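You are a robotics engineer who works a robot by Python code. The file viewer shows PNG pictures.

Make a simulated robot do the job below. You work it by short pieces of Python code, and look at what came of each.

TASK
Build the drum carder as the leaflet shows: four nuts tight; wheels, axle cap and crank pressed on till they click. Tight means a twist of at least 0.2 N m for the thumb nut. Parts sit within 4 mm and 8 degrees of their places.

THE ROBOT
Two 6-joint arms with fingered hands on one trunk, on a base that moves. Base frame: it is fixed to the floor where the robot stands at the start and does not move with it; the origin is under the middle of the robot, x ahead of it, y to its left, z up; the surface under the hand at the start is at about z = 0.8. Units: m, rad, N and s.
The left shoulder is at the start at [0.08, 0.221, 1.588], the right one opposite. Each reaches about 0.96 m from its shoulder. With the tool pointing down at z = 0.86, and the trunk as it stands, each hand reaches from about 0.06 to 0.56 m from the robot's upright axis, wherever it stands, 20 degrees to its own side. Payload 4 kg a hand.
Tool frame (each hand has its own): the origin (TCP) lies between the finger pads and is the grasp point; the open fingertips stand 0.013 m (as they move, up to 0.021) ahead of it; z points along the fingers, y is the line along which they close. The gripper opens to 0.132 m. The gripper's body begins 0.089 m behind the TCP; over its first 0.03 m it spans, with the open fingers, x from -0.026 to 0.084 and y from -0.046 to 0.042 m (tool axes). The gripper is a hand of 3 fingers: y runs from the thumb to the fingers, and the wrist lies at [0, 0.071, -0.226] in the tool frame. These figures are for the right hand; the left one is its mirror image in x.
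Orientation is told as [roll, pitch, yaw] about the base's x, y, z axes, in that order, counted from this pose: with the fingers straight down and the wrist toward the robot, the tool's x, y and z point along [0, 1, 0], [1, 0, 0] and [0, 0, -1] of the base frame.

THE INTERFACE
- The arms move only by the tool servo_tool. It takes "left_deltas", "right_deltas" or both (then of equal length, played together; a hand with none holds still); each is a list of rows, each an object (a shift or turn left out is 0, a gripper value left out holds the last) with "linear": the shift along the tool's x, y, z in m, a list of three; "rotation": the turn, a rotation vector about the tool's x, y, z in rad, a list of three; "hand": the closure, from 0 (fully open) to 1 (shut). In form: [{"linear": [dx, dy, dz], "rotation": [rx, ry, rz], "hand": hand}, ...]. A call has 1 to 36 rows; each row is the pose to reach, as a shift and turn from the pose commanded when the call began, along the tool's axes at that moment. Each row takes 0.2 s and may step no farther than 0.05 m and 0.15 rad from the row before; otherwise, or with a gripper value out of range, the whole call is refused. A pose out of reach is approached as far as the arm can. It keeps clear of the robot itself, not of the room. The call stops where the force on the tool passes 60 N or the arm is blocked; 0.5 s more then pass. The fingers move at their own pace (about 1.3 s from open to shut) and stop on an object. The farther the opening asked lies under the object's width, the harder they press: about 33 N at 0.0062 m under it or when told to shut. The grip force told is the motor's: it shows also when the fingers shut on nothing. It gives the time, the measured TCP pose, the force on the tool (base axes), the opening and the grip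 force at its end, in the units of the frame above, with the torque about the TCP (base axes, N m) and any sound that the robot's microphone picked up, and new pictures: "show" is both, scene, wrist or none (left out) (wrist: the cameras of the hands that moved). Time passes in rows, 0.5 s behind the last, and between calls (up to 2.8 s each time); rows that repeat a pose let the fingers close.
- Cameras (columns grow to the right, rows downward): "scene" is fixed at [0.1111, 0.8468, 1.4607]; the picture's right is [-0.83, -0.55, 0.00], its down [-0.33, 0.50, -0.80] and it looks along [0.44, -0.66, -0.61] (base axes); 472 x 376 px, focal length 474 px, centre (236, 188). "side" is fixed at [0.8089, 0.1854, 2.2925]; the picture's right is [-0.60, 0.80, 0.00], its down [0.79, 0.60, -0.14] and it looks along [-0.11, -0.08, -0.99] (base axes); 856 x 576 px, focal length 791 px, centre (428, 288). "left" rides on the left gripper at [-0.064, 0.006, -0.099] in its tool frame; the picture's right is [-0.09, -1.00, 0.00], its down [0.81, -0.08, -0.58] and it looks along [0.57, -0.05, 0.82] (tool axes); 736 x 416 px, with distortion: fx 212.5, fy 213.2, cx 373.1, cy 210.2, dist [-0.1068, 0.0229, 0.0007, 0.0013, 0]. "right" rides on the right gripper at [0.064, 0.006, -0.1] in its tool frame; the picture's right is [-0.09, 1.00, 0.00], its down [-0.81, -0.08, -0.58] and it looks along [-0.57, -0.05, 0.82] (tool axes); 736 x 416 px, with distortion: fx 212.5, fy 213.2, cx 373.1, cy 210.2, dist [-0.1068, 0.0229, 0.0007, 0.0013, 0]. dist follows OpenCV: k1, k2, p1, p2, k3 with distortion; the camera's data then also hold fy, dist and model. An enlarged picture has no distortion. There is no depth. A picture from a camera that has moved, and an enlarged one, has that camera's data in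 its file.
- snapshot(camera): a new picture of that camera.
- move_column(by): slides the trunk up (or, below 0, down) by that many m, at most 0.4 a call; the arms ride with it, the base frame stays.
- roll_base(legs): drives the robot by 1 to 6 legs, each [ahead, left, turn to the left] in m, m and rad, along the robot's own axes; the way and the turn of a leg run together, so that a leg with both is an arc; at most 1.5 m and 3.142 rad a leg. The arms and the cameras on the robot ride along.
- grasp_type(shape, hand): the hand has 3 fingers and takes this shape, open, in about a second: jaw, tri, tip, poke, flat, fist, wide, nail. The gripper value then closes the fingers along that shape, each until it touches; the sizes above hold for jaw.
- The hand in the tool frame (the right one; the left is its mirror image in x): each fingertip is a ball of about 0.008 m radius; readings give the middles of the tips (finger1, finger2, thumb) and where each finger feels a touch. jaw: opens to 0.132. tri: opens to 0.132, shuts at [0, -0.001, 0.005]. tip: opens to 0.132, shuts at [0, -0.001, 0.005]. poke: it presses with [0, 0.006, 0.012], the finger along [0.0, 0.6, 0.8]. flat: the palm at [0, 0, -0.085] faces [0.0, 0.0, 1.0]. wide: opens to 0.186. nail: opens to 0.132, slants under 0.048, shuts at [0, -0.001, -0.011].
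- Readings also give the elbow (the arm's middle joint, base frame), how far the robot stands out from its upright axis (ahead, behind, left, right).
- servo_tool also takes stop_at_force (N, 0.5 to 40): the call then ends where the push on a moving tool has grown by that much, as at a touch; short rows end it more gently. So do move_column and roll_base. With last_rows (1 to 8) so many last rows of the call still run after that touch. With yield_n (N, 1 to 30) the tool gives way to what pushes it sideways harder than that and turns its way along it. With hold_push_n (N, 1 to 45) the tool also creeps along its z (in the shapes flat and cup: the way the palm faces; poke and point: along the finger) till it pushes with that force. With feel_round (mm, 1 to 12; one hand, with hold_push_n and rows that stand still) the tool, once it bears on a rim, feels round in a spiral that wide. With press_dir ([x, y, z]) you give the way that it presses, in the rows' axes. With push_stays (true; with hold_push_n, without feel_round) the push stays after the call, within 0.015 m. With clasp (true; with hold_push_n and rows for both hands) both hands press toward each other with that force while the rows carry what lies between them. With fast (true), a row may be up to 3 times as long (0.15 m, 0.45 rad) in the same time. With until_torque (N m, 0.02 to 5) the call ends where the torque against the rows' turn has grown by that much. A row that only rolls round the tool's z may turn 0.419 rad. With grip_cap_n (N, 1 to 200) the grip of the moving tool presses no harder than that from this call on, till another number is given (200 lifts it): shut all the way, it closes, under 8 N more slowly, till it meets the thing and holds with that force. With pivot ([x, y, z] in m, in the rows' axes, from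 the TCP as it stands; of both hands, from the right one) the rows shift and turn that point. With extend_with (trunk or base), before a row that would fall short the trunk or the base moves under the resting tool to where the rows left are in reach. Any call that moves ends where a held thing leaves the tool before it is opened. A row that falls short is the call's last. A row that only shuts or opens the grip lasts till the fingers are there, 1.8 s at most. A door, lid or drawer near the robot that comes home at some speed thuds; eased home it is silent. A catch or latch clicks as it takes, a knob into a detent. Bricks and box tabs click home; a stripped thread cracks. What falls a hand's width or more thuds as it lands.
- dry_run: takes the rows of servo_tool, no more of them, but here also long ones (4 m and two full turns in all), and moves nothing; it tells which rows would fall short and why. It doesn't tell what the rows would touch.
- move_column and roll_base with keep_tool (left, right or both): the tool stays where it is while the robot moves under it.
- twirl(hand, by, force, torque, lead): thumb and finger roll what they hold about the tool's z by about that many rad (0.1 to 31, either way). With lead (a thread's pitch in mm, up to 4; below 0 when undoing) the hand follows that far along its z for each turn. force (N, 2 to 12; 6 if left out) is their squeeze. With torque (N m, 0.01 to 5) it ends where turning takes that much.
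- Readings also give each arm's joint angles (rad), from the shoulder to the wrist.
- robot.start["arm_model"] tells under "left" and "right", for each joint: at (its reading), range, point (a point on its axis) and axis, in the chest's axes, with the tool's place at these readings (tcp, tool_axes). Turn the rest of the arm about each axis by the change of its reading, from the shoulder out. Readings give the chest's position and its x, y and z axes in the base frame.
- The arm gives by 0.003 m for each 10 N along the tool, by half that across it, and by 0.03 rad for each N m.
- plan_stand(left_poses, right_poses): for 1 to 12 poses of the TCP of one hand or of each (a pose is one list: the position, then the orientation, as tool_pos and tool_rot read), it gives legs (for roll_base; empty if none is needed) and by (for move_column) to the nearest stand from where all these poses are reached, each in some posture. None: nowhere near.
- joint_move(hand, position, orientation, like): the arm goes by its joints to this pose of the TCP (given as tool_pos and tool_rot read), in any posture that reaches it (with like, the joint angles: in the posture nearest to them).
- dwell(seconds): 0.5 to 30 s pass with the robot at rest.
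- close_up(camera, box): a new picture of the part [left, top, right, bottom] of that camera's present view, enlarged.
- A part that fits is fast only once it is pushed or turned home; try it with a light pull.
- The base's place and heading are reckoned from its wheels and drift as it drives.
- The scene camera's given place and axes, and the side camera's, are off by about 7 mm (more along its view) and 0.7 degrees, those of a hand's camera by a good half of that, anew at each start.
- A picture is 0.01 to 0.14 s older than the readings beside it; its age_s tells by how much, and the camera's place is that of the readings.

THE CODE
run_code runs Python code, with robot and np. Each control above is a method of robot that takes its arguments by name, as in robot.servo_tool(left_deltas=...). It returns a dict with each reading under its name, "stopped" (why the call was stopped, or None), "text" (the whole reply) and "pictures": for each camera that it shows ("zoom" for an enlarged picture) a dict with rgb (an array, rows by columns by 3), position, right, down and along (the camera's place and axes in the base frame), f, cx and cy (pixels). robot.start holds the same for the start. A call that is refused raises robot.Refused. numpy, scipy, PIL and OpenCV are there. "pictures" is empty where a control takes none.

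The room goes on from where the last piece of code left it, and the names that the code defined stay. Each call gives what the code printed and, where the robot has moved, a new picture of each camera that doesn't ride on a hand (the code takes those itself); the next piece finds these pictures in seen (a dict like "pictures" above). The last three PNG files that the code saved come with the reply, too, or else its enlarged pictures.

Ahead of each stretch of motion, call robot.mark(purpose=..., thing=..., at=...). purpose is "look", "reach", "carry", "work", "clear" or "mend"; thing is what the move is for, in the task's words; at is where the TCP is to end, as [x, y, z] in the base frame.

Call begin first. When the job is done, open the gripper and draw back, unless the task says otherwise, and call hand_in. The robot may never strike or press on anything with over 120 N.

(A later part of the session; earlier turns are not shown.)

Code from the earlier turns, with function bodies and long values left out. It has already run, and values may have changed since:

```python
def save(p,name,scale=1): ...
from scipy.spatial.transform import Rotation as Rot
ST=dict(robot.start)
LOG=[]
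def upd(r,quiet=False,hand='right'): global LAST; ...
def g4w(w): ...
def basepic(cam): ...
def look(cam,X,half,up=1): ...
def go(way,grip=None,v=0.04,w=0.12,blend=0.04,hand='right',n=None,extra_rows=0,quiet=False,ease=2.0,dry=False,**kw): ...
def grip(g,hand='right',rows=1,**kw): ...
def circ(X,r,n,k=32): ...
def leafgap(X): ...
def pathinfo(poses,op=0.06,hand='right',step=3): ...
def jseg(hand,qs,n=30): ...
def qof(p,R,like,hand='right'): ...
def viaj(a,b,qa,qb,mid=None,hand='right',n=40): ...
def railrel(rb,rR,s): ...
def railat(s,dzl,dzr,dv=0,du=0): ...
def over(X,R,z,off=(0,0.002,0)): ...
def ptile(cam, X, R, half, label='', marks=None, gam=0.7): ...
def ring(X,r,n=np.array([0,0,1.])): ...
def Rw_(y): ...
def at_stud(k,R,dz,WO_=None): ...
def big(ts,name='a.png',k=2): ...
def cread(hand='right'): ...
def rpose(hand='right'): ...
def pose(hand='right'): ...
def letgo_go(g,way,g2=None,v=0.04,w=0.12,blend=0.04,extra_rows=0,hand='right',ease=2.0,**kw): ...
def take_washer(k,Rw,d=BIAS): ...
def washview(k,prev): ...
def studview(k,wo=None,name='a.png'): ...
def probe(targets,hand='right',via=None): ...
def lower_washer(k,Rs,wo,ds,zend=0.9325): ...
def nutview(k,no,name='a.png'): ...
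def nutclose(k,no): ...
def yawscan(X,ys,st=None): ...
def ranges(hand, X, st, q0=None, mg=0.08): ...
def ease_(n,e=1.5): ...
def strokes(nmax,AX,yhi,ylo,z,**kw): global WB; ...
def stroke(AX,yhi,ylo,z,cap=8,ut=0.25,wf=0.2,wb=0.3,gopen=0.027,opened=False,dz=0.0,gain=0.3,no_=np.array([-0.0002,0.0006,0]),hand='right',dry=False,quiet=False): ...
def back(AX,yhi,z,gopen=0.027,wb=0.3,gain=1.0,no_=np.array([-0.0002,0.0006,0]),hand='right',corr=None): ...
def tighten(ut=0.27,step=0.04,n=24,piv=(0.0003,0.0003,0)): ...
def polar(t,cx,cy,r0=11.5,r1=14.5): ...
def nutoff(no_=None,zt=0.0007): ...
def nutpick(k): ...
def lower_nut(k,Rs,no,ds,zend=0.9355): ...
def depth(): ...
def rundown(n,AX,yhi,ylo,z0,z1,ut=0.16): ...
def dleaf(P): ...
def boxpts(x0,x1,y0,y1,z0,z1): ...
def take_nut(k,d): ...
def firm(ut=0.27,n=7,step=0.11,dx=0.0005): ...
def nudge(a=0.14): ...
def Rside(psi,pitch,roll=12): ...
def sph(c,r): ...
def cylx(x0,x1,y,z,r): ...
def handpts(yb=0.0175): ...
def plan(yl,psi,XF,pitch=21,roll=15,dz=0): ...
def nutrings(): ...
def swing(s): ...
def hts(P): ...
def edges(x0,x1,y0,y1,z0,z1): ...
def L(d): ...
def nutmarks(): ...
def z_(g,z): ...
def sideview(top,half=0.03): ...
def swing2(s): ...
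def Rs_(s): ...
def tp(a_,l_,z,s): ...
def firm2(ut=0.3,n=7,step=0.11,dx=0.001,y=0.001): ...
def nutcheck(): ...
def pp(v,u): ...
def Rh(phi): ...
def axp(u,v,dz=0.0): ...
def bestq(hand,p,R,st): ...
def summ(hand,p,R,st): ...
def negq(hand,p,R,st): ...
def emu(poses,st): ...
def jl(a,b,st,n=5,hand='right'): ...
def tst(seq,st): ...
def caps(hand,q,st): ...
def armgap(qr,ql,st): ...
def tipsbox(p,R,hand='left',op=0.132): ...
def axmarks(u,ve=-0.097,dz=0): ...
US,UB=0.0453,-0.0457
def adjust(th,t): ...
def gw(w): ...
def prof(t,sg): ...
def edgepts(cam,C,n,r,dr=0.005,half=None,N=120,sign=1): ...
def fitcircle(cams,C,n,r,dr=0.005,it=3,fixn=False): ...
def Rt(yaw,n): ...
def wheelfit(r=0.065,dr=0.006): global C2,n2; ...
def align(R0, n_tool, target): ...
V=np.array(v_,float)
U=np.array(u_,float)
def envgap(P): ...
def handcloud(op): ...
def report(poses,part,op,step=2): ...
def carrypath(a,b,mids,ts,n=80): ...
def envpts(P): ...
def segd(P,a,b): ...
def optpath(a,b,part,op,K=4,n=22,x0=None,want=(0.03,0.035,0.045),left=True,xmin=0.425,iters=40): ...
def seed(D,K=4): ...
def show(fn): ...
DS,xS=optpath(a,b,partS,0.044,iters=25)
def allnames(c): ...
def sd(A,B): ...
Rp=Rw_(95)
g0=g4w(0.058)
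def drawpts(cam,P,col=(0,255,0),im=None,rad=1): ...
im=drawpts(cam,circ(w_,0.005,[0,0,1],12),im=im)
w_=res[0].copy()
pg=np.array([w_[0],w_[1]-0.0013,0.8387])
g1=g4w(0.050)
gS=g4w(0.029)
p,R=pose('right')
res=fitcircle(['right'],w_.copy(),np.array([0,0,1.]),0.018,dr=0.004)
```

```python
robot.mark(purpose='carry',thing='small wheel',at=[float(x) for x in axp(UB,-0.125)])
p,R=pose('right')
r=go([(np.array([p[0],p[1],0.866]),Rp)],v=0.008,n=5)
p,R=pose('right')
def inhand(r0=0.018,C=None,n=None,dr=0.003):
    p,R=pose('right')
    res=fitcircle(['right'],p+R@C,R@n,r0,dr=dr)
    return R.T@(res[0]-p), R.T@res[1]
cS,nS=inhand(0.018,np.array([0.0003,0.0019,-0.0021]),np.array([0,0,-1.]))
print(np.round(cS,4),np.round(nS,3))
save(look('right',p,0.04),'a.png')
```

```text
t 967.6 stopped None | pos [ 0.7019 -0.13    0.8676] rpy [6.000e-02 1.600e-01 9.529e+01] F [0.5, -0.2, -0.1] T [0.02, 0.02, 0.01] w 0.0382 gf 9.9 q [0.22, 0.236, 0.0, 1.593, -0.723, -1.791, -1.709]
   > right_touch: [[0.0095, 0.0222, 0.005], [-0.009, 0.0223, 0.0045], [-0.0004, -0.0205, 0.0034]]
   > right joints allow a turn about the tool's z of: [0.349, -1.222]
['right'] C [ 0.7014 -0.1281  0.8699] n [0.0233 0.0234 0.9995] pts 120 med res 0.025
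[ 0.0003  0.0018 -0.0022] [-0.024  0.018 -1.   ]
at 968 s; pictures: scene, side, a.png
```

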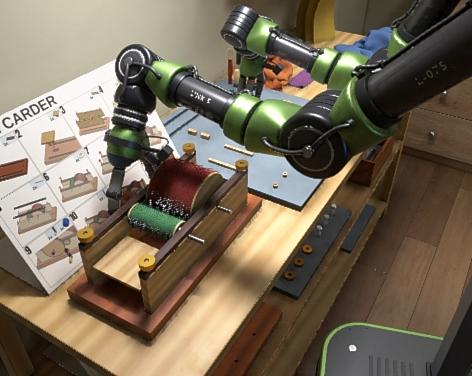

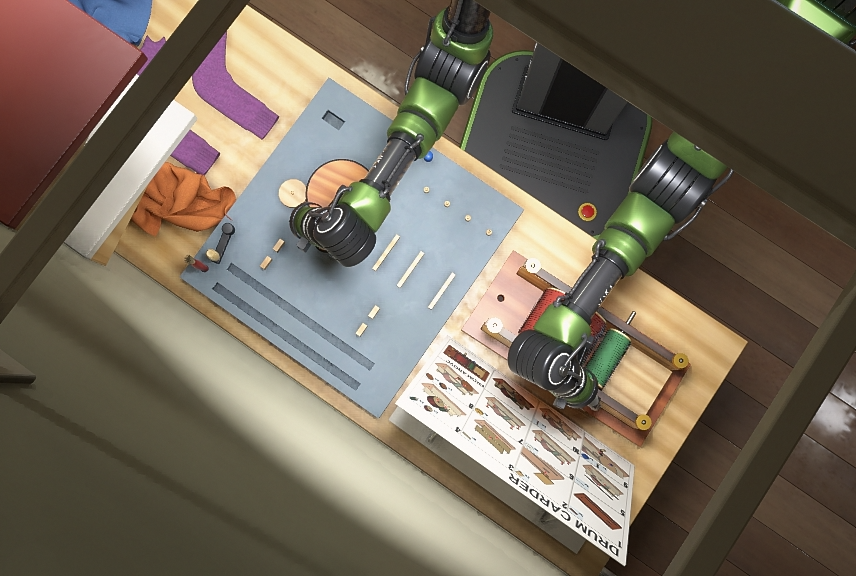

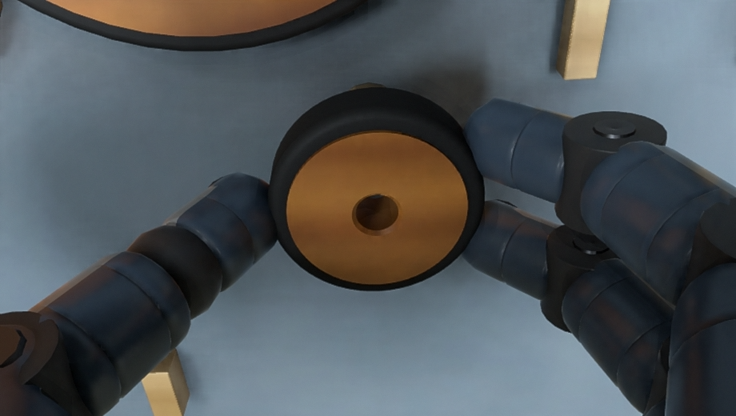

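```python
V3=np.array([V[0],V[1],0.]) if len(V)==2 else np.array(V); U3=np.array([U[0],U[1],0.]) if len(U)==2 else np.array(U)
print(V3,U3)
RS=align(Rh(65),-nS,V3)
cb_=cS-nS*0.012   # bottom-face centre in tool
pS=axp(UB,-0.112)-RS@cb_
print(pS,DS[-1][0])
p,R=pose('right')
n_=len(DS)
way=[]
for i,(pp,RR) in enumerate(DS):
    s=i/(n_-1)
    k0=max(0,1-s*4); k1=max(0,(s-0.7)/0.3)
    pp=pp+k0*(p-DS[0][0])+k1*(pS-DS[-1][0])
    RR=Rot.from_rotvec(k1*Rot.from_matrix(RS@DS[-1][1].T).as_rotvec()).as_matrix()@RR
    way.append((pp,RR))
r=go(way[2:],v=0.026,w=0.10,blend=0.0,dry=True)
```

```text
[0.99741238 0.07189262 0.        ] [-0.07189262  0.99741238  0.        ]
[0.45376669 0.30228917 0.90076479] [0.45061356 0.30094375 0.8993    ]
  IK: lim margin 0.15, maxstep 0.09, end q [-1.22  0.12  0.    0.98 -2.28 -1.53 -1.49] min|q6| 1.53
32 rows: every row is in reach
at 968 s; pictures: scene, side
```

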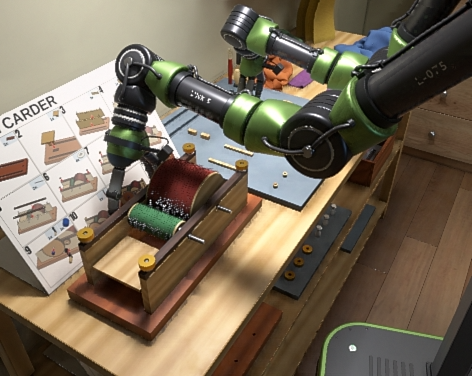

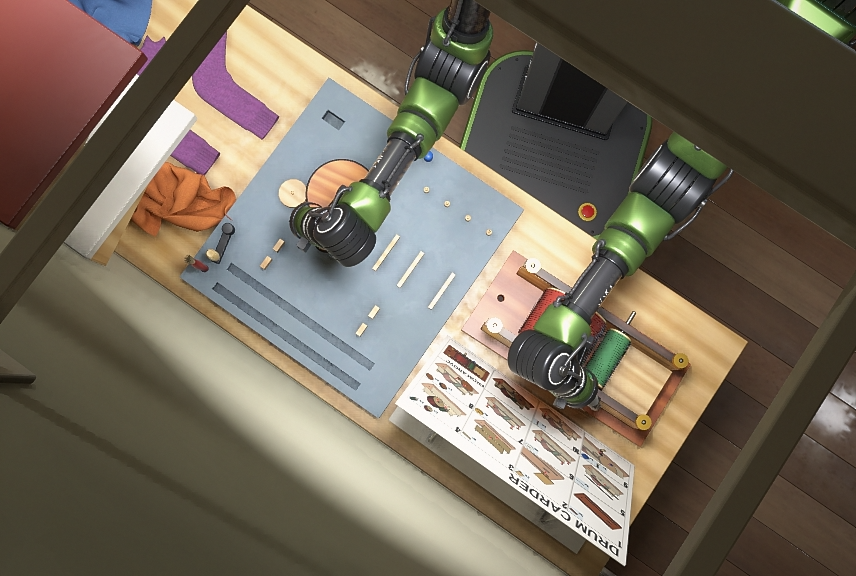

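```python
r=go(way[2:],v=0.026,w=0.10,blend=0.0)
p,R=pose('right')
print('err',np.round(p-pS,4))
cS2,nS2=inhand(0.018,cS,nS); print(np.round(cS2,4),np.round(nS2,3))
c1=basepic('right'); save(c1,'a.png',2)
c2=look('scene',axp(UB,-0.1),0.05); im=drawpts(c2,axmarks(UB)); im=drawpts(c2,circ(p+R@cS2,0.018,R@nS2,24),im=im,col=(0,255,255)); save(im,'b.png',2)
c3=look('right',axp(US,-0.085),0.025); im=drawpts(c3,axmarks(US)); save(im,'c.png')
```

```text
IK: lim margin 0.15, maxstep 0.09, end q [-1.22  0.12  0.    0.98 -2.28 -1.53 -1.49] min|q6| 1.53
t 971.4 stopped stopped in row 18 (right hand): the held thing left the tool; the commanded pose is now the measured one | pos [ 0.5188 -0.0241  0.9325] rpy [ 45.06  51.66 169.21] F [0.7, -0.7, 0.4] T [0.0, 0.01, -0.01] w 0.0242 gf 9.8 q [-0.737, -0.152, 0.0, 1.698, -1.742, -1.859, -2.058]
   > right joints allow a turn about the tool's z of: [0.175, -1.047]
   > stopped in row 18 (right hand): the held thing left the tool; the commanded pose is now the measured one
err [ 0.065  -0.3263  0.0317]
Traceback (most recent call last):
  File "code286", line 4, in <module>
    cS2,nS2=inhand(0.018,cS,nS); print(np.round(cS2,4),np.round(nS2,3))
            ~~~~~~^^^^^^^^^^^^^
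  File "code284", line 7, in inhand
    res=fitcircle(['right'],p+R@C,R@n,r0,dr=dr)
  File "code262", line 21, in fitcircle
    s=least_squares(res,np.zeros(5),loss='soft_l1',f_scale=0.15,x_scale=[1e-3]*3+[0.01]*2)
  File "code262", line 20, in res
    c=C+x[:3]; m=n+(0 if fixn else x[3]*e1+x[4]*e2); m=m/np.linalg.norm(m); t=((c-O)@m)/(D@m); return np.append((np.linalg.norm(O+t[:,None]*D-c,axis=1)-r)*1e3,x[3:]*0.1)
                                                                                ~^~
ValueError: operands could not be broadcast together with shapes (3,) (0,)
at 971 s; pictures: scene, side, 1934_zoom.png, 1935_zoom.png
```

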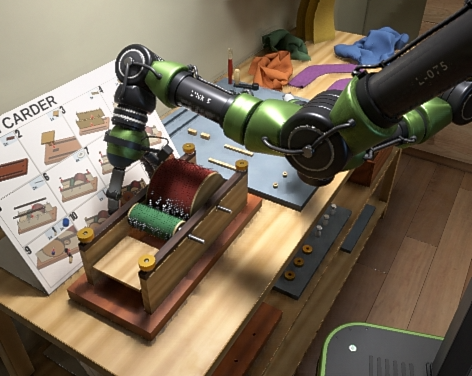

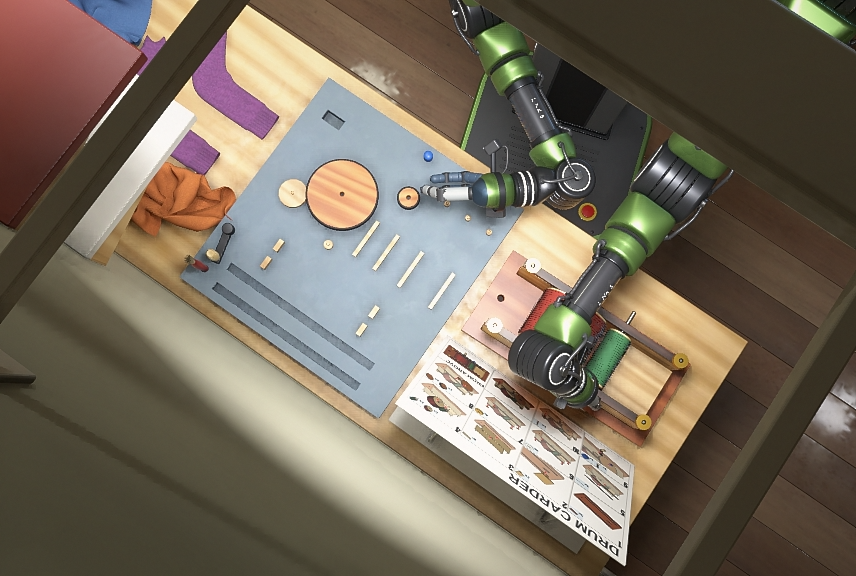

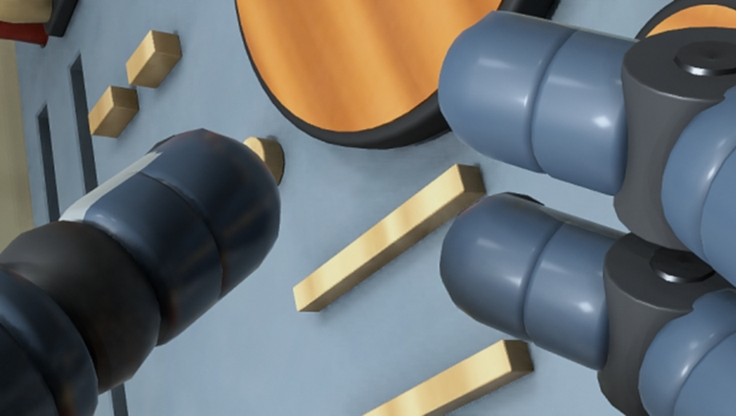

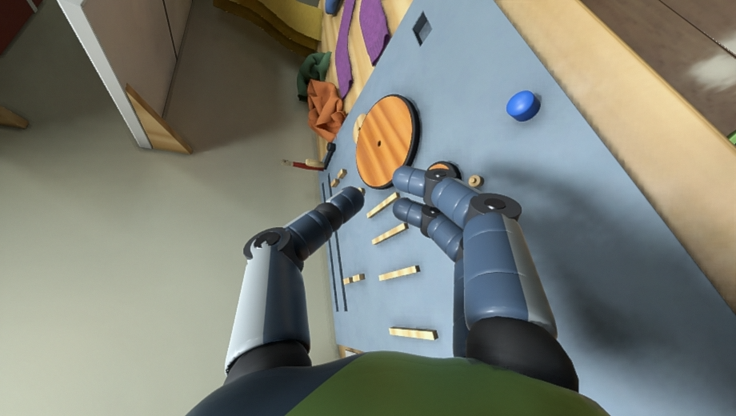

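```python
print(type(LOG[-1]), len(LOG))
def txt(e): return e if isinstance(e,str) else e.get('text','')
print(txt(LOG[-1]))
idx=[i for i,e in enumerate(LOG) if 'left the tool' in txt(e)]
print(idx)
cw=look('right',np.array([0.6085,-0.1657,0.83]),0.08); save(cw,'a.png',1.5)
cs=look('side',np.array([0.54,-0.065,0.83]),0.06); save(cs,'b.png')
```

```text
<class 'str'> 300
time_s: 971.4
left_tool_pos: [0.6613, 0.3525, 0.8948]
left_tool_rot: [0.001, -0.002, -1.431]
left_force: [0.4, -0.5, 0.5]
left_torque: [-0.03, 0.02, 0.02]
left_grip_width: 0.132
left_gripper_force: 0.0
left_shape: jaw
left_fingertips: [[-0.0119, 0.0741, 0.0054], [0.0122, 0.0745, 0.0059], [0.0, -0.0749, 0.0045]]
left_joint angles: [-0.358, 0.602, 0.0, 1.107, -0.703, -1.773, -1.538]
left_elbow: [0.3227, 0.2891, 1.1146]
right_tool_pos: [0.5174, -0.0289, 0.9333]
right_tool_rot: [0.787, 0.902, 2.942]
right_force: [0.7, -0.7, 0.4]
right_torque: [0.0, 0.01, -0.01]
right_grip_width: 0.0242
right_gripper_force: 9.8
right_shape: tip
right_fingertips: [[0.0117, 0.0178, 0.0045], [-0.0121, 0.0179, 0.0045], [0.0001, -0.0162, 0.0012]]
right_joint angles: [-0.737, -0.152, 0.0, 1.698, -1.742, -1.859, -2.058]
right_elbow: [0.2201, -0.1397, 1.022]
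right joints allow a turn about the tool's z of: [0.175, -1.047]
trunk travel left (down, up): [-0.653, 0.187]
robot x, y, heading: [0.0805, 0.0593, 0.344]
stands out: [0.689, 0.29, 0.313, 0.323]
chest position: [0.0833, 0.0581, 1.4003]
chest axes: [[0.9428, 0.3334, -0.0024], [-0.3334, 0.9428, 0.0003], [0.0023, 0.0005, 1.0]]
stopped in row 18 (right hand): the held thing left the tool; the commanded pose is now the measured one
[37, 98, 207, 224, 229, 285, 293, 299]
at 971 s; pictures: a.png, b.png
```

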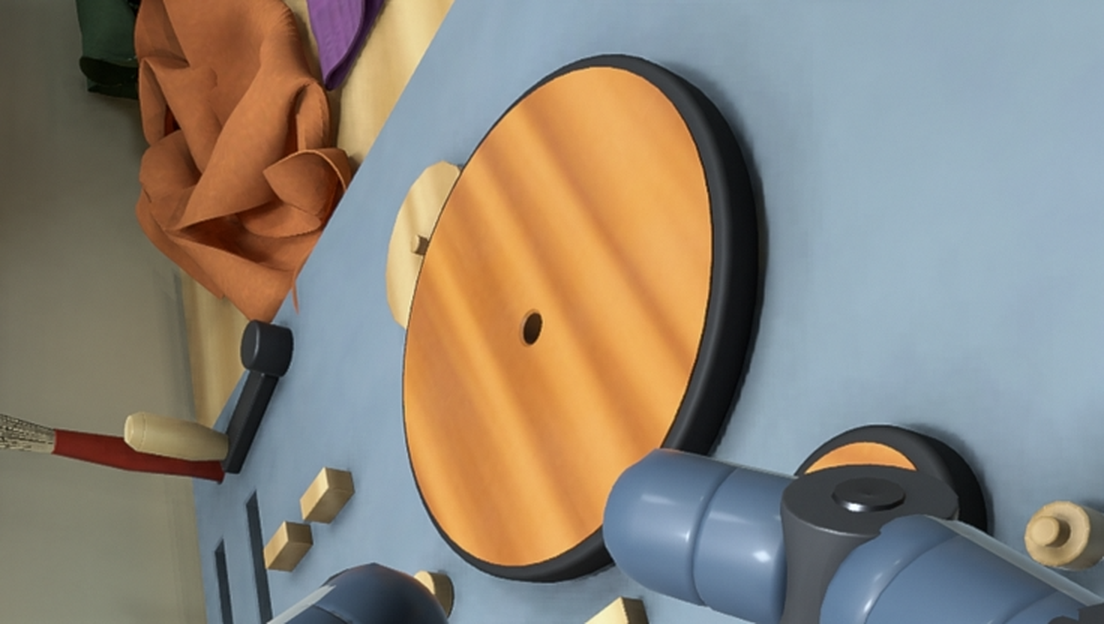

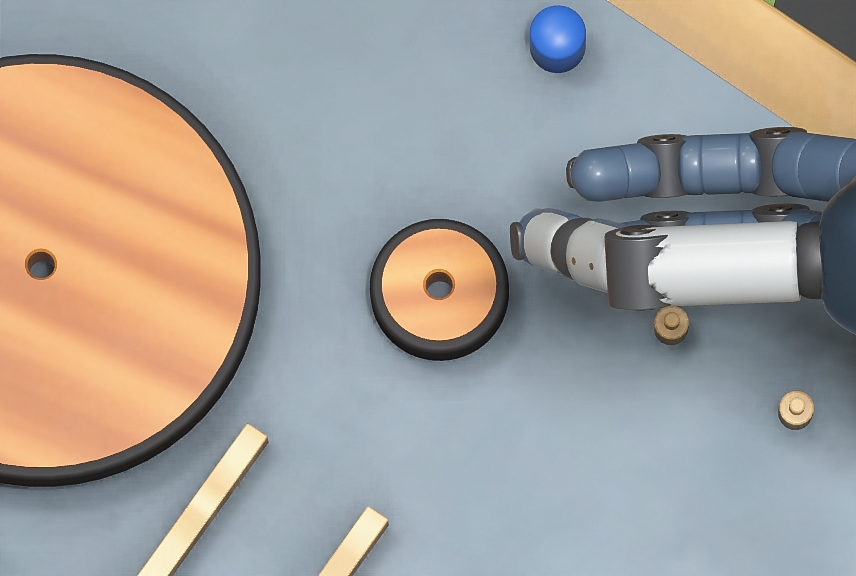

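```python
import re
def fld(t,k):
    m=re.search(r'^'+re.escape(k)+r': (.*)$',t,re.M); return m.group(1) if m else None
for i in idx:
    print('-----',i)
    for j in (i-2,i-1,i):
        t=LOG[j]; h='left' if 'left hand' in LOG[i] else 'right'
        print(j,fld(t,'time_s'),h,fld(t,h+'_shape'),'pos',fld(t,h+'_tool_pos'),'rot',fld(t,h+'_tool_rot'),'w',fld(t,h+'_grip_width'),'gf',fld(t,h+'_gripper_force'))
        print('     tips',fld(t,h+'_fingertips'),'touch',fld(t,h+'_touch'))
        if j==i: print('     q',fld(t,h+'_joint angles'),[l for l in t.split('\n') if 'stopped' in l or 'sound' in l or 'heard' in l])
```

```text
----- 37
35 89.3 right jaw pos [0.6469, -0.0657, 0.8495] rot [-0.002, -0.399, 1.606] w 0.0592 gf 0.0
     tips [[0.0122, 0.0369, 0.0044], [-0.0117, 0.037, 0.0047], [-0.0005, -0.0389, 0.0043]] touch None
36 90.8 right jaw pos [0.6469, -0.0662, 0.8495] rot [-0.002, -0.396, 1.605] w 0.0477 gf 15.8
     tips [[0.0126, 0.031, 0.0047], [-0.0115, 0.0313, 0.0048], [0.0006, -0.0323, 0.0036]] touch [[0.0122, 0.0251, 0.0049], [-0.0122, 0.0252, 0.0049], [-0.0001, -0.027, 0.0046]]
37 92.3 right jaw pos [0.6459, -0.0795, 0.9191] rot [-0.003, -0.399, 1.606] w 0.015 gf 0.2
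     tips [[0.0117, 0.0158, 0.0046], [-0.0122, 0.0162, 0.0051], [0.0, -0.0161, 0.0034]] touch None
     q [0.445, 0.068, 0.0, 1.515, -0.297, -1.539, -1.703] ['stopped in row 6 (right hand): the held thing left the tool; the commanded pose is now the measured one']
----- 98
96 227.5 right tip pos [0.5062, -0.0567, 0.8346] rot [0.004, 0.0, 2.165] w 0.0275 gf 0.2
     tips [[0.0115, 0.0212, 0.0048], [-0.0119, 0.0205, 0.0046], [0.0008, -0.0221, 0.0037]] touch None
97 229.0 right tip pos [0.5061, -0.0567, 0.8344] rot [0.004, 0.0, 2.165] w 0.0097 gf 4.2
     tips [[0.0114, 0.0133, 0.0048], [-0.0118, 0.0107, 0.0046], [-0.0003, -0.0135, 0.0039]] touch [[0.0068, 0.0081, 0.0042], [-0.0068, 0.0063, 0.0045], [-0.001, -0.0059, 0.0037]]
98 230.9 right tip pos [0.5337, 0.0524, 0.9567] rot [0.006, 0.005, 2.361] w 0.0 gf 4.3
     tips [[0.0124, 0.0063, 0.0049], [-0.0118, 0.0044, 0.0053], [0.0004, -0.0085, 0.0034]] touch None
     q [0.024, -0.293, 0.0, 2.122, -0.62, -1.484, -2.101] ['heard: thud', 'stopped in row 8 (right hand): the held thing left the tool; the commanded pose is now the measured one']
----- 207
205 706.5 right tip pos [0.5472, -0.1514, 0.8328] rot [0.0, 0.003, 2.169] w 0.0374 gf 0.0
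     tips [[0.0128, 0.0268, 0.005], [-0.0121, 0.026, 0.0049], [0.0006, -0.0268, 0.0042]] touch [-, -, [-0.0001, -0.0299, 0.0147]]
206 707.9 right tip pos [0.5472, -0.1513, 0.8325] rot [0.0, -0.001, 2.171] w 0.0201 gf 10.3
     tips [[0.0123, 0.0179, 0.0052], [-0.0118, 0.0179, 0.0052], [-0.0002, -0.016, 0.0038]] touch [[0.0086, 0.0136, 0.0053], [-0.0082, 0.013, 0.0055], [0.0004, -0.01, 0.0044]]
207 710.2 right tip pos [0.5746, -0.0014, 0.9648] rot [-0.001, 0.001, 2.443] w 0.0025 gf 0.1
     tips [[0.0119, 0.0106, 0.0043], [-0.0123, 0.0097, 0.0061], [0.0002, -0.0086, 0.0038]] touch None
     q [0.255, -0.162, 0.0, 2.246, -0.473, -1.55, -2.48] ['heard: thud', 'stopped in row 10 (right hand): the held thing left the tool; the commanded pose is now the measured one']
----- 224
222 741.3 right tip pos [0.5165, -0.1874, 0.8424] rot [-0.132, -0.026, 1.978] w 0.0178 gf 3.9
     tips [[0.0121, 0.0136, 0.0038], [-0.0114, 0.0193, 0.0044], [0.0002, -0.0173, 0.004]] touch [-, [-0.0112, 0.0133, 0.005], [-0.0022, -0.012, 0.0048]]
223 742.9 right tip pos [0.5153, -0.1876, 0.8375] rot [-0.133, -0.028, 1.98] w 0.0179 gf 5.0
     tips [[0.0116, 0.0128, 0.0038], [-0.0114, 0.0203, 0.0061], [0.0005, -0.0172, 0.004]] touch [-, [-0.0111, 0.0136, 0.0051], [-0.0033, -0.0112, 0.005]]
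224 744.8 right tip pos [0.511, -0.189, 0.8348] rot [-0.131, -0.025, 1.981] w 0.0119 gf 6.0
     tips [[0.0119, 0.0113, 0.0044], [-0.0118, 0.0111, 0.0036], [-0.0004, -0.0103, 0.0019]] touch None
     q [0.948, -0.269, 0.0, 1.95, -0.284, -1.056, -2.475] ['stopped in row 5 (right hand): the held thing left the tool; the commanded pose is now the measured one']
----- 229
227 751.4 right tip pos [0.5464, -0.1873, 0.8349] rot [1.198, -0.285, 2.625] w 0.0308 gf 0.1
     tips [[0.0115, 0.0239, 0.0059], [-0.012, 0.024, 0.0054], [-0.0003, -0.0254, 0.004]] touch [-, -, [-0.0051, -0.027, 0.0144]]
228 752.9 right tip pos [0.5465, -0.1871, 0.8343] rot [1.198, -0.285, 2.625] w 0.0202 gf 8.7
     tips [[0.0123, 0.013, 0.0038], [-0.0122, 0.0203, 0.0045], [-0.0001, -0.0167, 0.0032]] touch [-, [-0.0105, 0.0135, 0.0053], [-0.0024, -0.0112, 0.0038]]
229 756.1 right tip pos [0.5281, -0.1865, 0.8452] rot [0.454, -0.16, 2.366] w 0.0131 gf 0.0
     tips [[0.0122, 0.0149, 0.0048], [-0.0119, 0.0141, 0.0053], [-0.0002, -0.0163, 0.0043]] touch None
     q [0.649, -0.063, 0.0, 1.749, -0.583, -1.344, -2.841] ['stopped in row 14 (right hand): the held thing left the tool; the commanded pose is now the measured one']
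----- 285
283 941.0 right wide pos [0.6613, -0.2525, 0.8416] rot [0.0, 0.005, 1.873] w 0.1271 gf 5.9
     tips [[0.012, 0.0746, 0.0046], [-0.0124, 0.074, 0.0047], [0.0001, -0.0713, 0.0045]] touch [[0.0105, 0.0696, 0.0018], [-0.0111, 0.0704, 0.0011], [0.0, -0.0665, 0.0007]]
284 942.3 right wide pos [0.6613, -0.253, 0.8414] rot [0.0, 0.003, 1.873] w 0.1223 gf 25.6
     tips [[0.0122, 0.0736, 0.0055], [-0.0123, 0.0726, 0.0055], [0.0009, -0.0683, 0.0026]] touch [[0.0104, 0.0709, 0.0013], [-0.0109, 0.0719, 0.0013], [0.0002, -0.0662, 0.0015]]
285 944.0 right wide pos [0.6613, -0.2521, 0.8561] rot [0.001, 0.001, 1.875] w 0.119 gf 0.0
     tips [[0.012, 0.067, 0.0058], [-0.0121, 0.0676, 0.0051], [-0.0001, -0.0694, 0.0039]] touch None
     q [0.489, 0.093, 0.0, 1.745, -0.62, -1.501, -2.086] ['stopped in row 4 (right hand): the held thing left the tool; the commanded pose is now the measured one']
----- 293
291 955.8 right wide pos [0.6542, -0.2161, 0.8324] rot [0.117, -0.007, 2.719] w 0.1218 gf 14.2
     tips [[0.0122, 0.0722, 0.0045], [-0.0126, 0.0719, 0.0042], [-0.0001, -0.0732, 0.0026]] touch [[0.0108, 0.0693, -0.0029], [-0.0114, 0.0673, -0.0021], [-0.0001, -0.0681, -0.0083]]
292 957.1 right wide pos [0.6521, -0.2195, 0.8398] rot [0.115, -0.01, 2.719] w 0.1218 gf 14.4
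     tips [[0.0122, 0.0722, 0.0045], [-0.0126, 0.0719, 0.0042], [-0.0001, -0.0732, 0.0026]] touch [[0.0107, 0.0697, -0.0018], [-0.0109, 0.0672, -0.0023], [-0.0006, -0.0679, -0.008]]
293 959.2 right wide pos [0.5834, -0.1328, 0.9132] rot [0.383, 0.121, 2.946] w 0.1174 gf 0.0
     tips [[0.012, 0.0652, 0.0055], [-0.0125, 0.0659, 0.0054], [0.0002, -0.0672, 0.0039]] touch None
     q [0.017, -0.218, 0.0, 2.154, -0.675, -1.337, -2.791] ['stopped in row 9 (right hand): the held thing left the tool; the commanded pose is now the measured one']
----- 299
297 966.2 right tip pos [0.6996, -0.139, 0.8407] rot [-0.007, 0.002, 1.642] w 0.0376 gf 10.1
     tips [[0.012, 0.0278, 0.0053], [-0.0123, 0.0274, 0.0052], [-0.0002, -0.0262, 0.0038]] touch [[0.0079, 0.0222, 0.005], [-0.0091, 0.0215, 0.0046], [-0.0001, -0.0197, 0.0044]]
298 967.6 right tip pos [0.6987, -0.1398, 0.8672] rot [0.0, 0.002, 1.65] w 0.0382 gf 9.9
     tips [[0.012, 0.0278, 0.0053], [-0.0123, 0.0274, 0.0052], [0.0002, -0.0262, 0.0026]] touch [[0.0095, 0.0222, 0.005], [-0.009, 0.0223, 0.0045], [-0.0004, -0.0205, 0.0034]]
299 971.4 right tip pos [0.5174, -0.0289, 0.9333] rot [0.787, 0.902, 2.942] w 0.0242 gf 9.8
     tips [[0.0117, 0.0178, 0.0045], [-0.0121, 0.0179, 0.0045], [0.0001, -0.0162, 0.0012]] touch None
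     q [-0.737, -0.152, 0.0, 1.698, -1.742, -1.859, -2.058] ['stopped in row 18 (right hand): the held thing left the tool; the commanded pose is now the measured one']
at 971 s; pictures: none, as the robot has not moved
```

```python
for j,t in enumerate(LOG):
    tc=fld(t,'right_touch')
    if tc and j<236 and float(fld(t,'right_gripper_force'))>2 :
        tp=np.array(eval(fld(t,'right_fingertips')))*1e3
        T_=eval(tc.replace('-,','None,').replace('-]','None]'))
        s=' | '.join('      -        ' if x is None else '%5.1f %5.1f %5.1f'%tuple(np.array(x)*1e3) for x in T_)
        pos=eval(fld(t,'right_tool_pos'))
        if j<75 or 75<=j<125 or j>195:
            print(j,fld(t,'time_s'),fld(t,'right_shape'),'%.2f %.2f %.3f'%tuple(pos),'gf',fld(t,'right_gripper_force'),'ty %.1f %.1f %.1f tz %.1f %.1f %.1f'%(*tp[:,1],*tp[:,2]),' T',s)
```

```text
51.9   5.8 | -11.5  51.5   6.8 |  -0.2 -47.8   3.5
49 122.3 jaw 0.64 0.05 0.925 gf 32.8 ty 54.9 55.7 -55.1 tz 5.3 5.8 3.7  T  10.8  50.6   5.2 | -11.8  51.2   5.8 |  -0.5 -49.0   4.0
50 126.7 jaw 0.58 0.30 1.005 gf 32.5 ty 54.9 55.7 -55.1 tz 5.3 5.8 3.7  T  12.0  50.7   5.0 | -12.2  51.1   6.0 |  -0.1 -49.2   4.6
51 128.8 jaw 0.58 0.30 0.967 gf 33.0 ty 54.9 55.7 -55.1 tz 5.3 5.8 3.7  T  11.6  51.3   4.5 | -11.6  52.1   5.5 |   0.4 -48.9   4.2
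52 130.4 jaw 0.58 0.30 0.949 gf 33.5 ty 54.9 55.7 -55.1 tz 5.3 5.8 3.7  T  10.9  51.0   5.6 | -11.5  50.8   4.8 |   0.4 -49.2   3.4
53 130.9 jaw 0.58 0.30 0.949 gf 33.0 ty 55.0 55.7 -55.1 tz 5.0 5.8 3.7  T  12.1  51.1   5.0 | -12.9  50.8   4.6 |  -0.1 -49.6   5.0
59 143.7 jaw 0.75 -0.02 0.842 gf 27.9 ty 12.3 12.7 -11.5 tz 4.2 4.7 2.8  T  11.3   7.7   4.6 | -12.5   8.1   3.7 |   0.3  -5.8   3.1
60 149.5 jaw 0.51 0.43 0.964 gf 27.9 ty 12.3 12.3 -11.5 tz 4.2 4.0 2.8  T  11.6   7.4   4.0 | -11.4   6.5   4.0 |   0.2  -6.9   2.2
61 151.0 jaw 0.51 0.43 0.945 gf 28.1 ty 12.3 12.3 -11.5 tz 4.2 4.0 2.8  T  11.8   7.8   4.7 | -12.2   6.5   3.6 |   0.4  -7.1   3.6
62 152.6 jaw 0.51 0.43 0.933 gf 28.1 ty 12.3 12.3 -11.5 tz 4.2 4.0 2.8  T  11.8   7.2   4.6 | -11.9   6.8   3.9 |   0.2  -7.5   3.7
63 154.7 jaw 0.51 0.43 0.915 gf 28.4 ty 12.3 12.3 -12.8 tz 4.2 4.0 2.5  T  12.2   7.0   3.5 | -11.7   6.3   3.7 |  -0.1  -6.7   2.5
67 164.1 jaw 0.79 -0.01 0.841 gf 27.7 ty 13.6 12.0 -11.3 tz 5.2 5.2 2.4  T  10.9   8.1   4.1 | -12.4   7.9   4.7 |   0.2  -6.0   3.1
68 170.0 jaw 0.63 0.44 0.954 gf 27.8 ty 13.6 12.0 -11.6 tz 5.2 5.2 3.0  T  10.7   8.3   4.2 | -11.9   8.3   3.6 |  -0.3  -5.7   4.1
69 172.0 jaw 0.64 0.44 0.934 gf 28.1 ty 13.6 12.0 -11.6 tz 5.2 5.2 3.0  T  12.4   8.0   4.1 | -13.2   8.0   4.3 |  -0.9  -5.6   4.3
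70 173.4 jaw 0.63 0.44 0.916 gf 28.3 ty 12.8 12.0 -11.6 tz 4.9 5.2 3.0  T  10.8   6.7   4.7 | -12.2   8.7   4.3 |  -0.4  -6.2   3.7
77 188.1 tip 0.50 0.09 0.833 gf 4.3 ty 11.1 11.2 -10.3 tz 5.7 5.5 3.4  T   8.2   7.9   8.2 |  -6.7   7.0   5.8 |  -0.2  -7.5   5.7
78 189.6 tip 0.50 0.09 0.861 gf 5.0 ty 11.1 11.2 -10.3 tz 4.9 5.5 3.4  T   6.8   7.2   4.3 |  -7.0   7.0   5.4 |  -0.4  -5.3   3.9
79 192.1 tip 0.52 0.19 0.956 gf 4.6 ty 11.1 11.2 -10.3 tz 4.9 5.5 3.4  T   7.5   7.4   4.5 |  -7.0   7.0   5.1 |  -0.1  -6.2   3.7
80 193.7 tip 0.53 0.19 0.933 gf 5.0 ty 11.1 11.2 -9.0 tz 4.9 5.5 4.6  T   7.3   7.0   5.1 |  -6.9   7.0   5.2 |   0.2  -5.4   4.1
84 199.9 tip 0.50 0.04 0.833 gf 5.1 ty 12.7 11.0 -11.3 tz 4.6 6.0 4.0  T   7.3   8.2   4.6 |  -6.7   7.5   4.9 |   0.4  -4.7   3.6
85 202.8 tip 0.65 0.20 0.961 gf 4.8 ty 12.7 10.9 -11.3 tz 4.6 5.7 4.0  T   7.2   8.3   4.7 |  -6.8   6.7   4.8 |  -0.5  -5.1   4.3
86 204.9 tip 0.65 0.20 0.933 gf 4.9 ty 12.7 10.9 -11.3 tz 4.6 5.7 4.0  T   7.4   8.0   4.9 |  -7.1   7.3   5.3 |   0.1  -4.5   3.9
90 213.0 tip 0.50 -0.01 0.832 gf 3.3 ty 10.2 13.1 -10.8 tz 4.9 4.8 3.7  T   6.1   6.4   3.9 |  -7.7   6.8   4.2 |   1.1  -7.7   2.0
91 217.9 tip 0.51 0.49 0.956 gf 5.3 ty 8.3 11.6 -11.4 tz 4.9 3.7 4.4  T   7.2   5.0   5.3 |  -7.1   6.6   4.4 |  -0.1  -7.1   3.6
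92 218.7 tip 0.51 0.49 0.955 gf 4.9 ty 8.3 11.6 -11.4 tz 4.9 3.7 4.4  T   7.0   5.7   4.8 |  -7.5   6.3   4.4 |  -0.3  -7.2   4.0
93 220.3 tip 0.51 0.49 0.932 gf 4.4 ty 8.3 11.6 -11.4 tz 4.9 3.7 4.4  T   6.7   4.7   5.3 |  -6.9   7.3   3.9 |   0.0  -7.0   4.5
97 229.0 tip 0.51 -0.06 0.834 gf 4.2 ty 13.3 10.7 -13.5 tz 4.8 4.6 3.9  T   6.8   8.1   4.2 |  -6.8   6.3   4.5 |  -1.0  -5.9   3.7
104 239.9 nail 0.55 0.02 0.817 gf 4.6 ty 10.1 10.2 -12.1 tz -11.6 -10.1 -13.1  T   7.2   4.1  -3.5 |  -7.3   4.0  -2.7 |  -1.7  -8.8  -4.6
105 241.3 nail 0.55 0.02 0.840 gf 5.3 ty 10.1 9.8 -12.1 tz -11.6 -11.1 -13.1  T   7.3   3.6  -3.0 |  -7.0   4.0  -2.7 |  -2.3  -9.1  -3.4
106 247.0 nail 0.63 0.50 0.949 gf 5.0 ty 9.1 8.6 -12.1 tz -10.9 -10.6 -13.1  T   6.9   4.1  -3.0 |  -6.9   3.7  -2.8 |  -1.8  -9.4  -3.1
107 248.8 nail 0.63 0.50 0.922 gf 5.5 ty 9.1 8.6 -12.1 tz -10.9 -10.6 -13.1  T   7.5   4.0  -3.0 |  -6.3   3.6  -3.2 |  -1.6  -9.5  -3.3
112 258.7 tip 0.45 0.09 0.835 gf 10.2 ty 17.2 17.1 -18.3 tz 4.6 5.0 2.7  T   8.1  12.6   4.9 |  -8.2  11.6   5.3 |  -0.9 -10.0   3.5
115 261.9 tip 0.45 0.09 0.834 gf 7.3 ty 17.6 14.6 -19.1 tz 5.7 5.0 3.8  T   7.5  12.0   5.2 |  -8.0  10.8   5.4 |   0.6 -11.3   4.6
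116 263.4 tip 0.45 0.09 0.861 gf 10.5 ty 16.3 14.6 -19.1 tz 5.7 5.0 3.8  T   8.6  11.5   4.8 |  -6.9   9.9   5.0 |   0.2 -11.5   4.1
117 268.5 tip 0.51 0.49 0.977 gf 10.0 ty 15.3 14.8 -19.1 tz 4.6 6.3 3.8  T   8.3  12.3   5.9 |  -8.0   9.5   4.5 |   0.2 -11.8   5.0
118 270.4 tip 0.51 0.49 0.949 gf 10.2 ty 14.8 14.1 -19.1 tz 5.9 4.9 3.8  T   8.1  10.9   5.3 |  -8.1  10.4   5.2 |   0.6 -13.3   4.3
119 272.2 tip 0.51 0.49 0.940 gf 10.1 ty 14.8 15.4 -19.1 tz 5.9 6.0 3.8  T   8.1  11.0   5.0 |  -7.9   9.3   5.1 |   0.3 -12.6   4.3
120 273.6 tip 0.51 0.49 0.940 gf 10.1 ty 14.8 15.4 -19.1 tz 5.9 6.0 3.8  T   7.6  11.1   5.4 |  -7.9   9.4   5.8 |  -0.5 -13.0   3.3
122 340.4 tip 0.51 0.49 0.936 gf 8.4 ty 17.3 17.3 -16.5 tz 4.8 5.9 3.8  T   7.9  12.9   4.7 |  -7.9  11.9   4.6 |  -0.2 -10.6   4.2
123 347.7 tip 0.51 0.49 0.936 gf 7.4 ty 17.3 17.3 -16.5 tz 4.8 5.9 3.8  T   7.9  12.2   5.3 |  -7.4  11.9   4.8 |   0.1 -10.7   4.5
124 354.5 tip 0.51 0.49 0.937 gf 7.7 ty 17.5 15.9 -18.8 tz 5.2 5.3 4.4  T   8.6  13.3   5.2 |  -7.2  10.6   5.5 |   1.7 -11.3   4.0
196 681.0 tip 0.65 0.20 0.933 gf 8.9 ty 16.1 17.6 -17.3 tz 3.5 5.0 3.9  T   7.2  11.8   5.1 |  -9.3  13.1   4.3 |   0.5 -12.2   4.3
197 687.7 tip 0.65 0.20 0.933 gf 22.2 ty 15.2 17.2 -16.7 tz 3.4 4.7 3.4  T   8.3  11.6   3.8 |  -8.9  13.1   4.2 |   0.2 -11.2   3.5
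199 693.2 tip 0.65 0.20 0.933 gf 22.8 ty 16.9 16.3 -15.4 tz 4.7 4.0 3.5  T   9.3  13.1   4.8 |  -7.9  12.4   4.1 |  -0.4  -9.7   2.8
200 696.0 tip 0.65 0.20 0.933 gf 32.9 ty 16.0 16.2 -15.4 tz 4.3 4.7 3.5  T   8.4  12.0   4.4 |  -7.5  13.0   5.3 |   0.5 -10.8   3.3
201 697.1 tip 0.65 0.20 0.932 gf 32.8 ty 14.0 16.9 -15.4 tz 3.2 4.5 3.5  T   7.4  10.9   4.1 |  -8.8  12.6   5.6 |  -0.7 -11.3   2.8
206 707.9 tip 0.55 -0.15 0.833 gf 10.3 ty 17.9 17.9 -16.0 tz 5.2 5.2 3.8  T   8.6  13.6   5.3 |  -8.2  13.0   5.5 |   0.4 -10.0   4.4
211 715.7 tip 0.54 0.02 0.832 gf 6.9 ty 16.8 16.1 -17.9 tz 4.5 5.1 2.9  T   9.3  13.1   7.7 |  -6.7  12.1   4.9 |   0.8 -11.9   3.6
212 718.0 tip 0.50 -0.01 0.848 gf 7.3 ty 16.8 16.1 -17.9 tz 4.5 5.1 2.9  T   7.9  12.6   5.6 |  -7.3  12.1   4.8 |  -0.5 -10.8   5.1
213 719.5 tip 0.50 -0.01 0.841 gf 6.3 ty 16.8 16.7 -17.9 tz 4.5 3.8 2.9  T   7.8  12.3   4.9 |  -6.9  11.8   5.6 |   0.0 -10.9   5.5
216 724.3 tip 0.50 -0.01 0.835 gf 6.9 ty 17.3 16.6 -17.5 tz 5.2 4.2 2.6  T   9.8  13.8   9.3 |  -7.1  12.2   3.4 |   0.6 -11.2   3.2
217 729.4 tip 0.50 -0.20 0.846 gf 7.1 ty 17.3 16.6 -17.5 tz 5.2 4.2 2.6  T   8.4  12.6   4.9 |  -7.0  12.1   2.8 |   0.1 -11.4   3.2
218 731.7 tip 0.50 -0.20 0.836 gf 6.7 ty 17.3 16.6 -17.5 tz 5.2 4.2 2.6  T   8.1  13.4   5.0 |  -6.3  11.5   2.7 |   0.4 -10.9   2.9
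221 736.0 tip 0.49 -0.20 0.834 gf 8.3 ty 13.4 20.2 -17.3 tz 4.2 5.5 3.2  T       -         | -10.3  13.9   4.1 |  -2.1 -10.3   4.4
222 741.3 tip 0.52 -0.19 0.842 gf 3.9 ty 13.6 19.3 -17.3 tz 3.8 4.4 4.0  T       -         | -11.2  13.3   5.0 |  -2.2 -12.0   4.8
223 742.9 tip 0.52 -0.19 0.838 gf 5.0 ty 12.8 20.3 -17.2 tz 3.8 6.1 4.0  T       -         | -11.1  13.6   5.1 |  -3.3 -11.2   5.0
228 752.9 tip 0.55 -0.19 0.834 gf 8.7 ty 13.0 20.3 -16.7 tz 3.8 4.5 3.2  T       -         | -10.5  13.5   5.3 |  -2.4 -11.2   3.8
232 761.6 tip 0.54 -0.18 0.832 gf 7.2 ty 17.5 16.6 -17.7 tz 4.7 5.5 3.4  T   8.7  13.4   7.1 |  -6.5  11.9   4.8 |   0.9 -13.1   7.0
233 764.1 tip 0.50 -0.06 0.871 gf 6.6 ty 17.5 16.6 -18.1 tz 4.7 5.5 4.0  T   7.6  12.0   5.2 |  -7.6  11.7   4.5 |   0.3 -11.1   6.9
234 766.3 tip 0.50 -0.05 0.845 gf 7.1 ty 17.5 16.6 -18.1 tz 4.7 5.5 4.0  T   7.8  12.3   5.4 |  -6.7  12.0   5.1 |  -0.1 -10.5   4.6
235 767.7 tip 0.50 -0.06 0.845 gf 7.4 ty 17.5 16.6 -18.1 tz 4.7 5.5 4.0  T   7.9  12.0   4.7 |  -6.4  11.8   5.1 |   0.0 -11.1   4.8
at 971 s; pictures: none, as the robot has not moved
```

```python
for j,t in enumerate(LOG):
    tc=fld(t,'right_touch')
    if tc and (j<50 or j>=280) and float(fld(t,'right_gripper_force'))>2 :
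        tp=np.array(eval(fld(t,'right_fingertips')))*1e3
        T_=eval(tc.replace('-,','None,').replace('-]','None]'))
        s=' | '.join('      -        ' if x is None else '%5.1f %5.1f %5.1f'%tuple(np.array(x)*1e3) for x in T_)
        pos=eval(fld(t,'right_tool_pos'))
        print(j,fld(t,'time_s'),fld(t,'right_shape'),'%.2f %.2f %.3f'%tuple(pos),'gf',fld(t,'right_gripper_force'),'ty %.1f %.1f %.1f tz %.1f %.1f %.1f'%(*tp[:,1],*tp[:,2]),' T',s)
Cb=np.array([0.6085,-0.1657,0.8359])
cw=look('right',Cb+np.array([-0.055,-0.04,-0.006]),0.02); 
im=(255*(cw['rgb']/255.)**0.55).astype(np.uint8); save(im,'a.png',1.5)
cw=look('right',Cb+np.array([0.055,0.04,-0.006]),0.02); 
im=(255*(cw['rgb']/255.)**0.55).astype(np.uint8); save(im,'b.png',1.5)
```

```text
4 14.4 jaw 0.50 -0.27 0.858 gf 19.5 ty 54.5 53.3 -54.0 tz 5.0 5.9 4.0  T  11.6  50.9  -0.8 | -12.0  50.7  -0.9 |  -0.7 -48.8  -0.7
5 18.5 jaw 0.53 0.15 0.964 gf 20.1 ty 48.7 49.5 -49.4 tz 5.4 5.6 4.4  T  12.1  53.7 -18.2 | -11.4  53.7 -20.1 |   0.0 -45.5  -4.3
6 21.2 jaw 0.57 0.47 0.962 gf 19.7 ty 48.7 49.5 -49.4 tz 5.4 5.6 4.4  T  11.2  53.1 -18.9 | -10.4  52.8 -19.0 |   0.2 -46.6  -3.7
7 23.0 jaw 0.57 0.47 0.873 gf 20.1 ty 48.7 49.5 -49.4 tz 5.4 5.6 4.4  T  11.5  53.1 -19.8 | -12.0  53.2 -19.3 |   0.3 -46.3  -4.2
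8 25.0 jaw 0.57 0.47 0.854 gf 20.6 ty 47.6 47.8 -51.0 tz 4.8 4.3 4.5  T  11.7  52.4 -19.1 | -12.2  52.1 -18.6 |  -0.3 -47.0  -5.2
14 37.5 jaw 0.84 -0.09 0.895 gf 28.7 ty 11.8 11.9 -12.4 tz 4.7 4.7 2.8  T  12.7   6.9   5.1 | -12.9   6.8   5.3 |   0.2  -7.5   2.5
15 43.8 jaw 0.52 0.35 0.971 gf 27.9 ty 12.8 11.9 -11.5 tz 5.5 4.7 3.7  T  11.2   7.2   4.8 | -10.8   6.5   5.1 |   0.1  -6.6   3.3
16 45.3 jaw 0.52 0.35 0.914 gf 28.2 ty 11.6 11.9 -11.8 tz 4.9 4.7 2.5  T  12.0   7.0   5.0 | -10.8   7.2   5.0 |   0.3  -6.8   3.9
17 46.3 jaw 0.51 0.35 0.912 gf 27.5 ty 11.6 11.9 -11.8 tz 4.9 4.7 2.5  T  11.9   7.2   4.7 | -10.9   6.4   4.8 |  -0.2  -7.2   4.1
18 48.5 jaw 0.51 0.35 0.905 gf 27.4 ty 11.6 11.9 -11.8 tz 4.9 4.7 2.5  T  11.4   7.4   4.0 | -11.0   7.3   4.8 |   0.4  -6.9   4.3
19 49.9 jaw 0.51 0.35 0.908 gf 28.1 ty 11.6 11.9 -11.8 tz 4.9 4.7 2.5  T  11.5   6.2   3.8 | -12.2   7.6   5.2 |  -0.4  -6.9   3.7
20 50.9 jaw 0.51 0.35 0.908 gf 27.6 ty 11.6 11.9 -11.8 tz 4.9 4.7 2.5  T  12.1   6.7   3.4 | -11.9   6.7   5.3 |  -0.5  -6.9   4.3
21 52.0 jaw 0.51 0.35 0.906 gf 28.0 ty 12.6 11.9 -12.1 tz 4.6 4.7 4.1  T  11.9   6.8   4.2 | -12.3   7.0   4.7 |  -0.3  -7.1   3.6
22 53.6 jaw 0.51 0.35 0.902 gf 28.1 ty 12.4 11.9 -12.1 tz 5.0 4.7 4.1  T  12.6   7.0   3.8 | -11.4   7.2   4.9 |  -0.1  -6.8   4.4
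23 55.0 jaw 0.51 0.35 0.897 gf 27.7 ty 12.4 11.9 -12.1 tz 5.0 4.7 4.1  T  11.8   6.7   3.6 | -12.5   7.7   5.7 |   0.1  -6.8   4.3
27 65.8 jaw 0.88 -0.09 0.898 gf 33.0 ty 11.3 10.7 -13.3 tz 4.7 5.5 3.0  T  10.6   5.5   5.2 | -11.6   6.1   5.0 |   0.0  -7.4   3.2
28 70.2 jaw 0.64 0.15 1.064 gf 33.0 ty 11.3 10.7 -13.3 tz 4.7 5.5 3.0  T  11.9   5.7   3.8 | -11.9   6.0   4.6 |   0.2  -7.8   3.1
29 72.3 jaw 0.64 0.35 1.063 gf 33.5 ty 10.9 10.7 -13.3 tz 4.0 5.5 3.0  T  10.9   6.4   4.0 | -12.1   7.0   5.3 |   0.0  -8.2   3.7
30 74.7 jaw 0.64 0.35 0.920 gf 33.3 ty 10.9 10.7 -13.3 tz 4.0 5.5 3.0  T  10.9   5.7   3.8 | -12.2   6.2   5.1 |  -1.0  -7.3   3.1
31 77.4 jaw 0.64 0.35 0.900 gf 32.6 ty 10.9 10.7 -13.3 tz 4.0 5.5 3.0  T  11.3   5.8   3.8 | -11.4   6.2   4.6 |  -0.6  -7.4   2.9
36 90.8 jaw 0.65 -0.07 0.850 gf 15.8 ty 31.0 31.3 -32.3 tz 4.7 4.8 3.6  T  12.2  25.1   4.9 | -12.2  25.2   4.9 |  -0.1 -27.0   4.6
42 105.3 jaw 0.65 -0.06 0.866 gf 30.2 ty 56.9 56.8 -54.6 tz 5.8 5.7 4.2  T  12.2  52.8   5.6 | -12.1  52.4   6.3 |   0.3 -48.2   4.2
43 106.6 jaw 0.65 -0.06 0.885 gf 30.0 ty 56.9 56.8 -54.6 tz 5.8 5.7 4.2  T  12.3  52.1   5.5 | -12.4  52.6   5.7 |   0.1 -47.6   3.7
44 112.2 jaw 0.58 0.39 0.944 gf 30.1 ty 56.9 56.8 -53.4 tz 5.8 5.7 3.6  T  12.8  52.1   6.5 | -11.9  51.5   5.5 |  -0.5 -47.4   4.6
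45 114.2 jaw 0.58 0.39 0.920 gf 29.6 ty 56.9 56.8 -53.4 tz 5.8 5.7 3.6  T  12.1  51.9   5.8 | -11.5  51.5   6.8 |  -0.2 -47.8   3.5
49 122.3 jaw 0.64 0.05 0.925 gf 32.8 ty 54.9 55.7 -55.1 tz 5.3 5.8 3.7  T  10.8  50.6   5.2 | -11.8  51.2   5.8 |  -0.5 -49.0   4.0
283 941.0 wide 0.66 -0.25 0.842 gf 5.9 ty 74.6 74.0 -71.3 tz 4.6 4.7 4.5  T  10.5  69.6   1.8 | -11.1  70.4   1.1 |   0.0 -66.5   0.7
284 942.3 wide 0.66 -0.25 0.841 gf 25.6 ty 73.6 72.6 -68.3 tz 5.5 5.5 2.6  T  10.4  70.9   1.3 | -10.9  71.9   1.3 |   0.2 -66.2   1.5
288 952.2 wide 0.65 -0.21 0.838 gf 8.2 ty 70.8 70.4 -72.2 tz 5.5 4.9 3.5  T  10.9  67.8   1.0 | -10.9  68.3   2.6 |   0.4 -69.2   2.3
289 953.9 wide 0.65 -0.22 0.834 gf 6.1 ty 71.8 70.4 -74.2 tz 3.7 4.9 3.1  T  11.7  68.3  -2.1 | -11.1  68.3  -1.5 |  -0.1 -69.0  -4.1
290 955.2 wide 0.65 -0.22 0.832 gf 7.4 ty 73.0 71.9 -75.3 tz 3.9 4.2 1.6  T  11.6  69.3  -3.9 | -11.9  68.1  -3.1 |   0.3 -68.4  -8.0
291 955.8 wide 0.65 -0.22 0.832 gf 14.2 ty 72.2 71.9 -73.2 tz 4.5 4.2 2.6  T  10.8  69.3  -2.9 | -11.4  67.3  -2.1 |  -0.1 -68.1  -8.3
292 957.1 wide 0.65 -0.22 0.840 gf 14.4 ty 72.2 71.9 -73.2 tz 4.5 4.2 2.6  T  10.7  69.7  -1.8 | -10.9  67.2  -2.3 |  -0.6 -67.9  -8.0
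297 966.2 tip 0.70 -0.14 0.841 gf 10.1 ty 27.8 27.4 -26.2 tz 5.3 5.2 3.8  T   7.9  22.2   5.0 |  -9.1  21.5   4.6 |  -0.1 -19.7   4.4
298 967.6 tip 0.70 -0.14 0.867 gf 9.9 ty 27.8 27.4 -26.2 tz 5.3 5.2 2.6  T   9.5  22.2   5.0 |  -9.0  22.3   4.5 |  -0.4 -20.5   3.4
at 971 s; pictures: a.png, b.png
```

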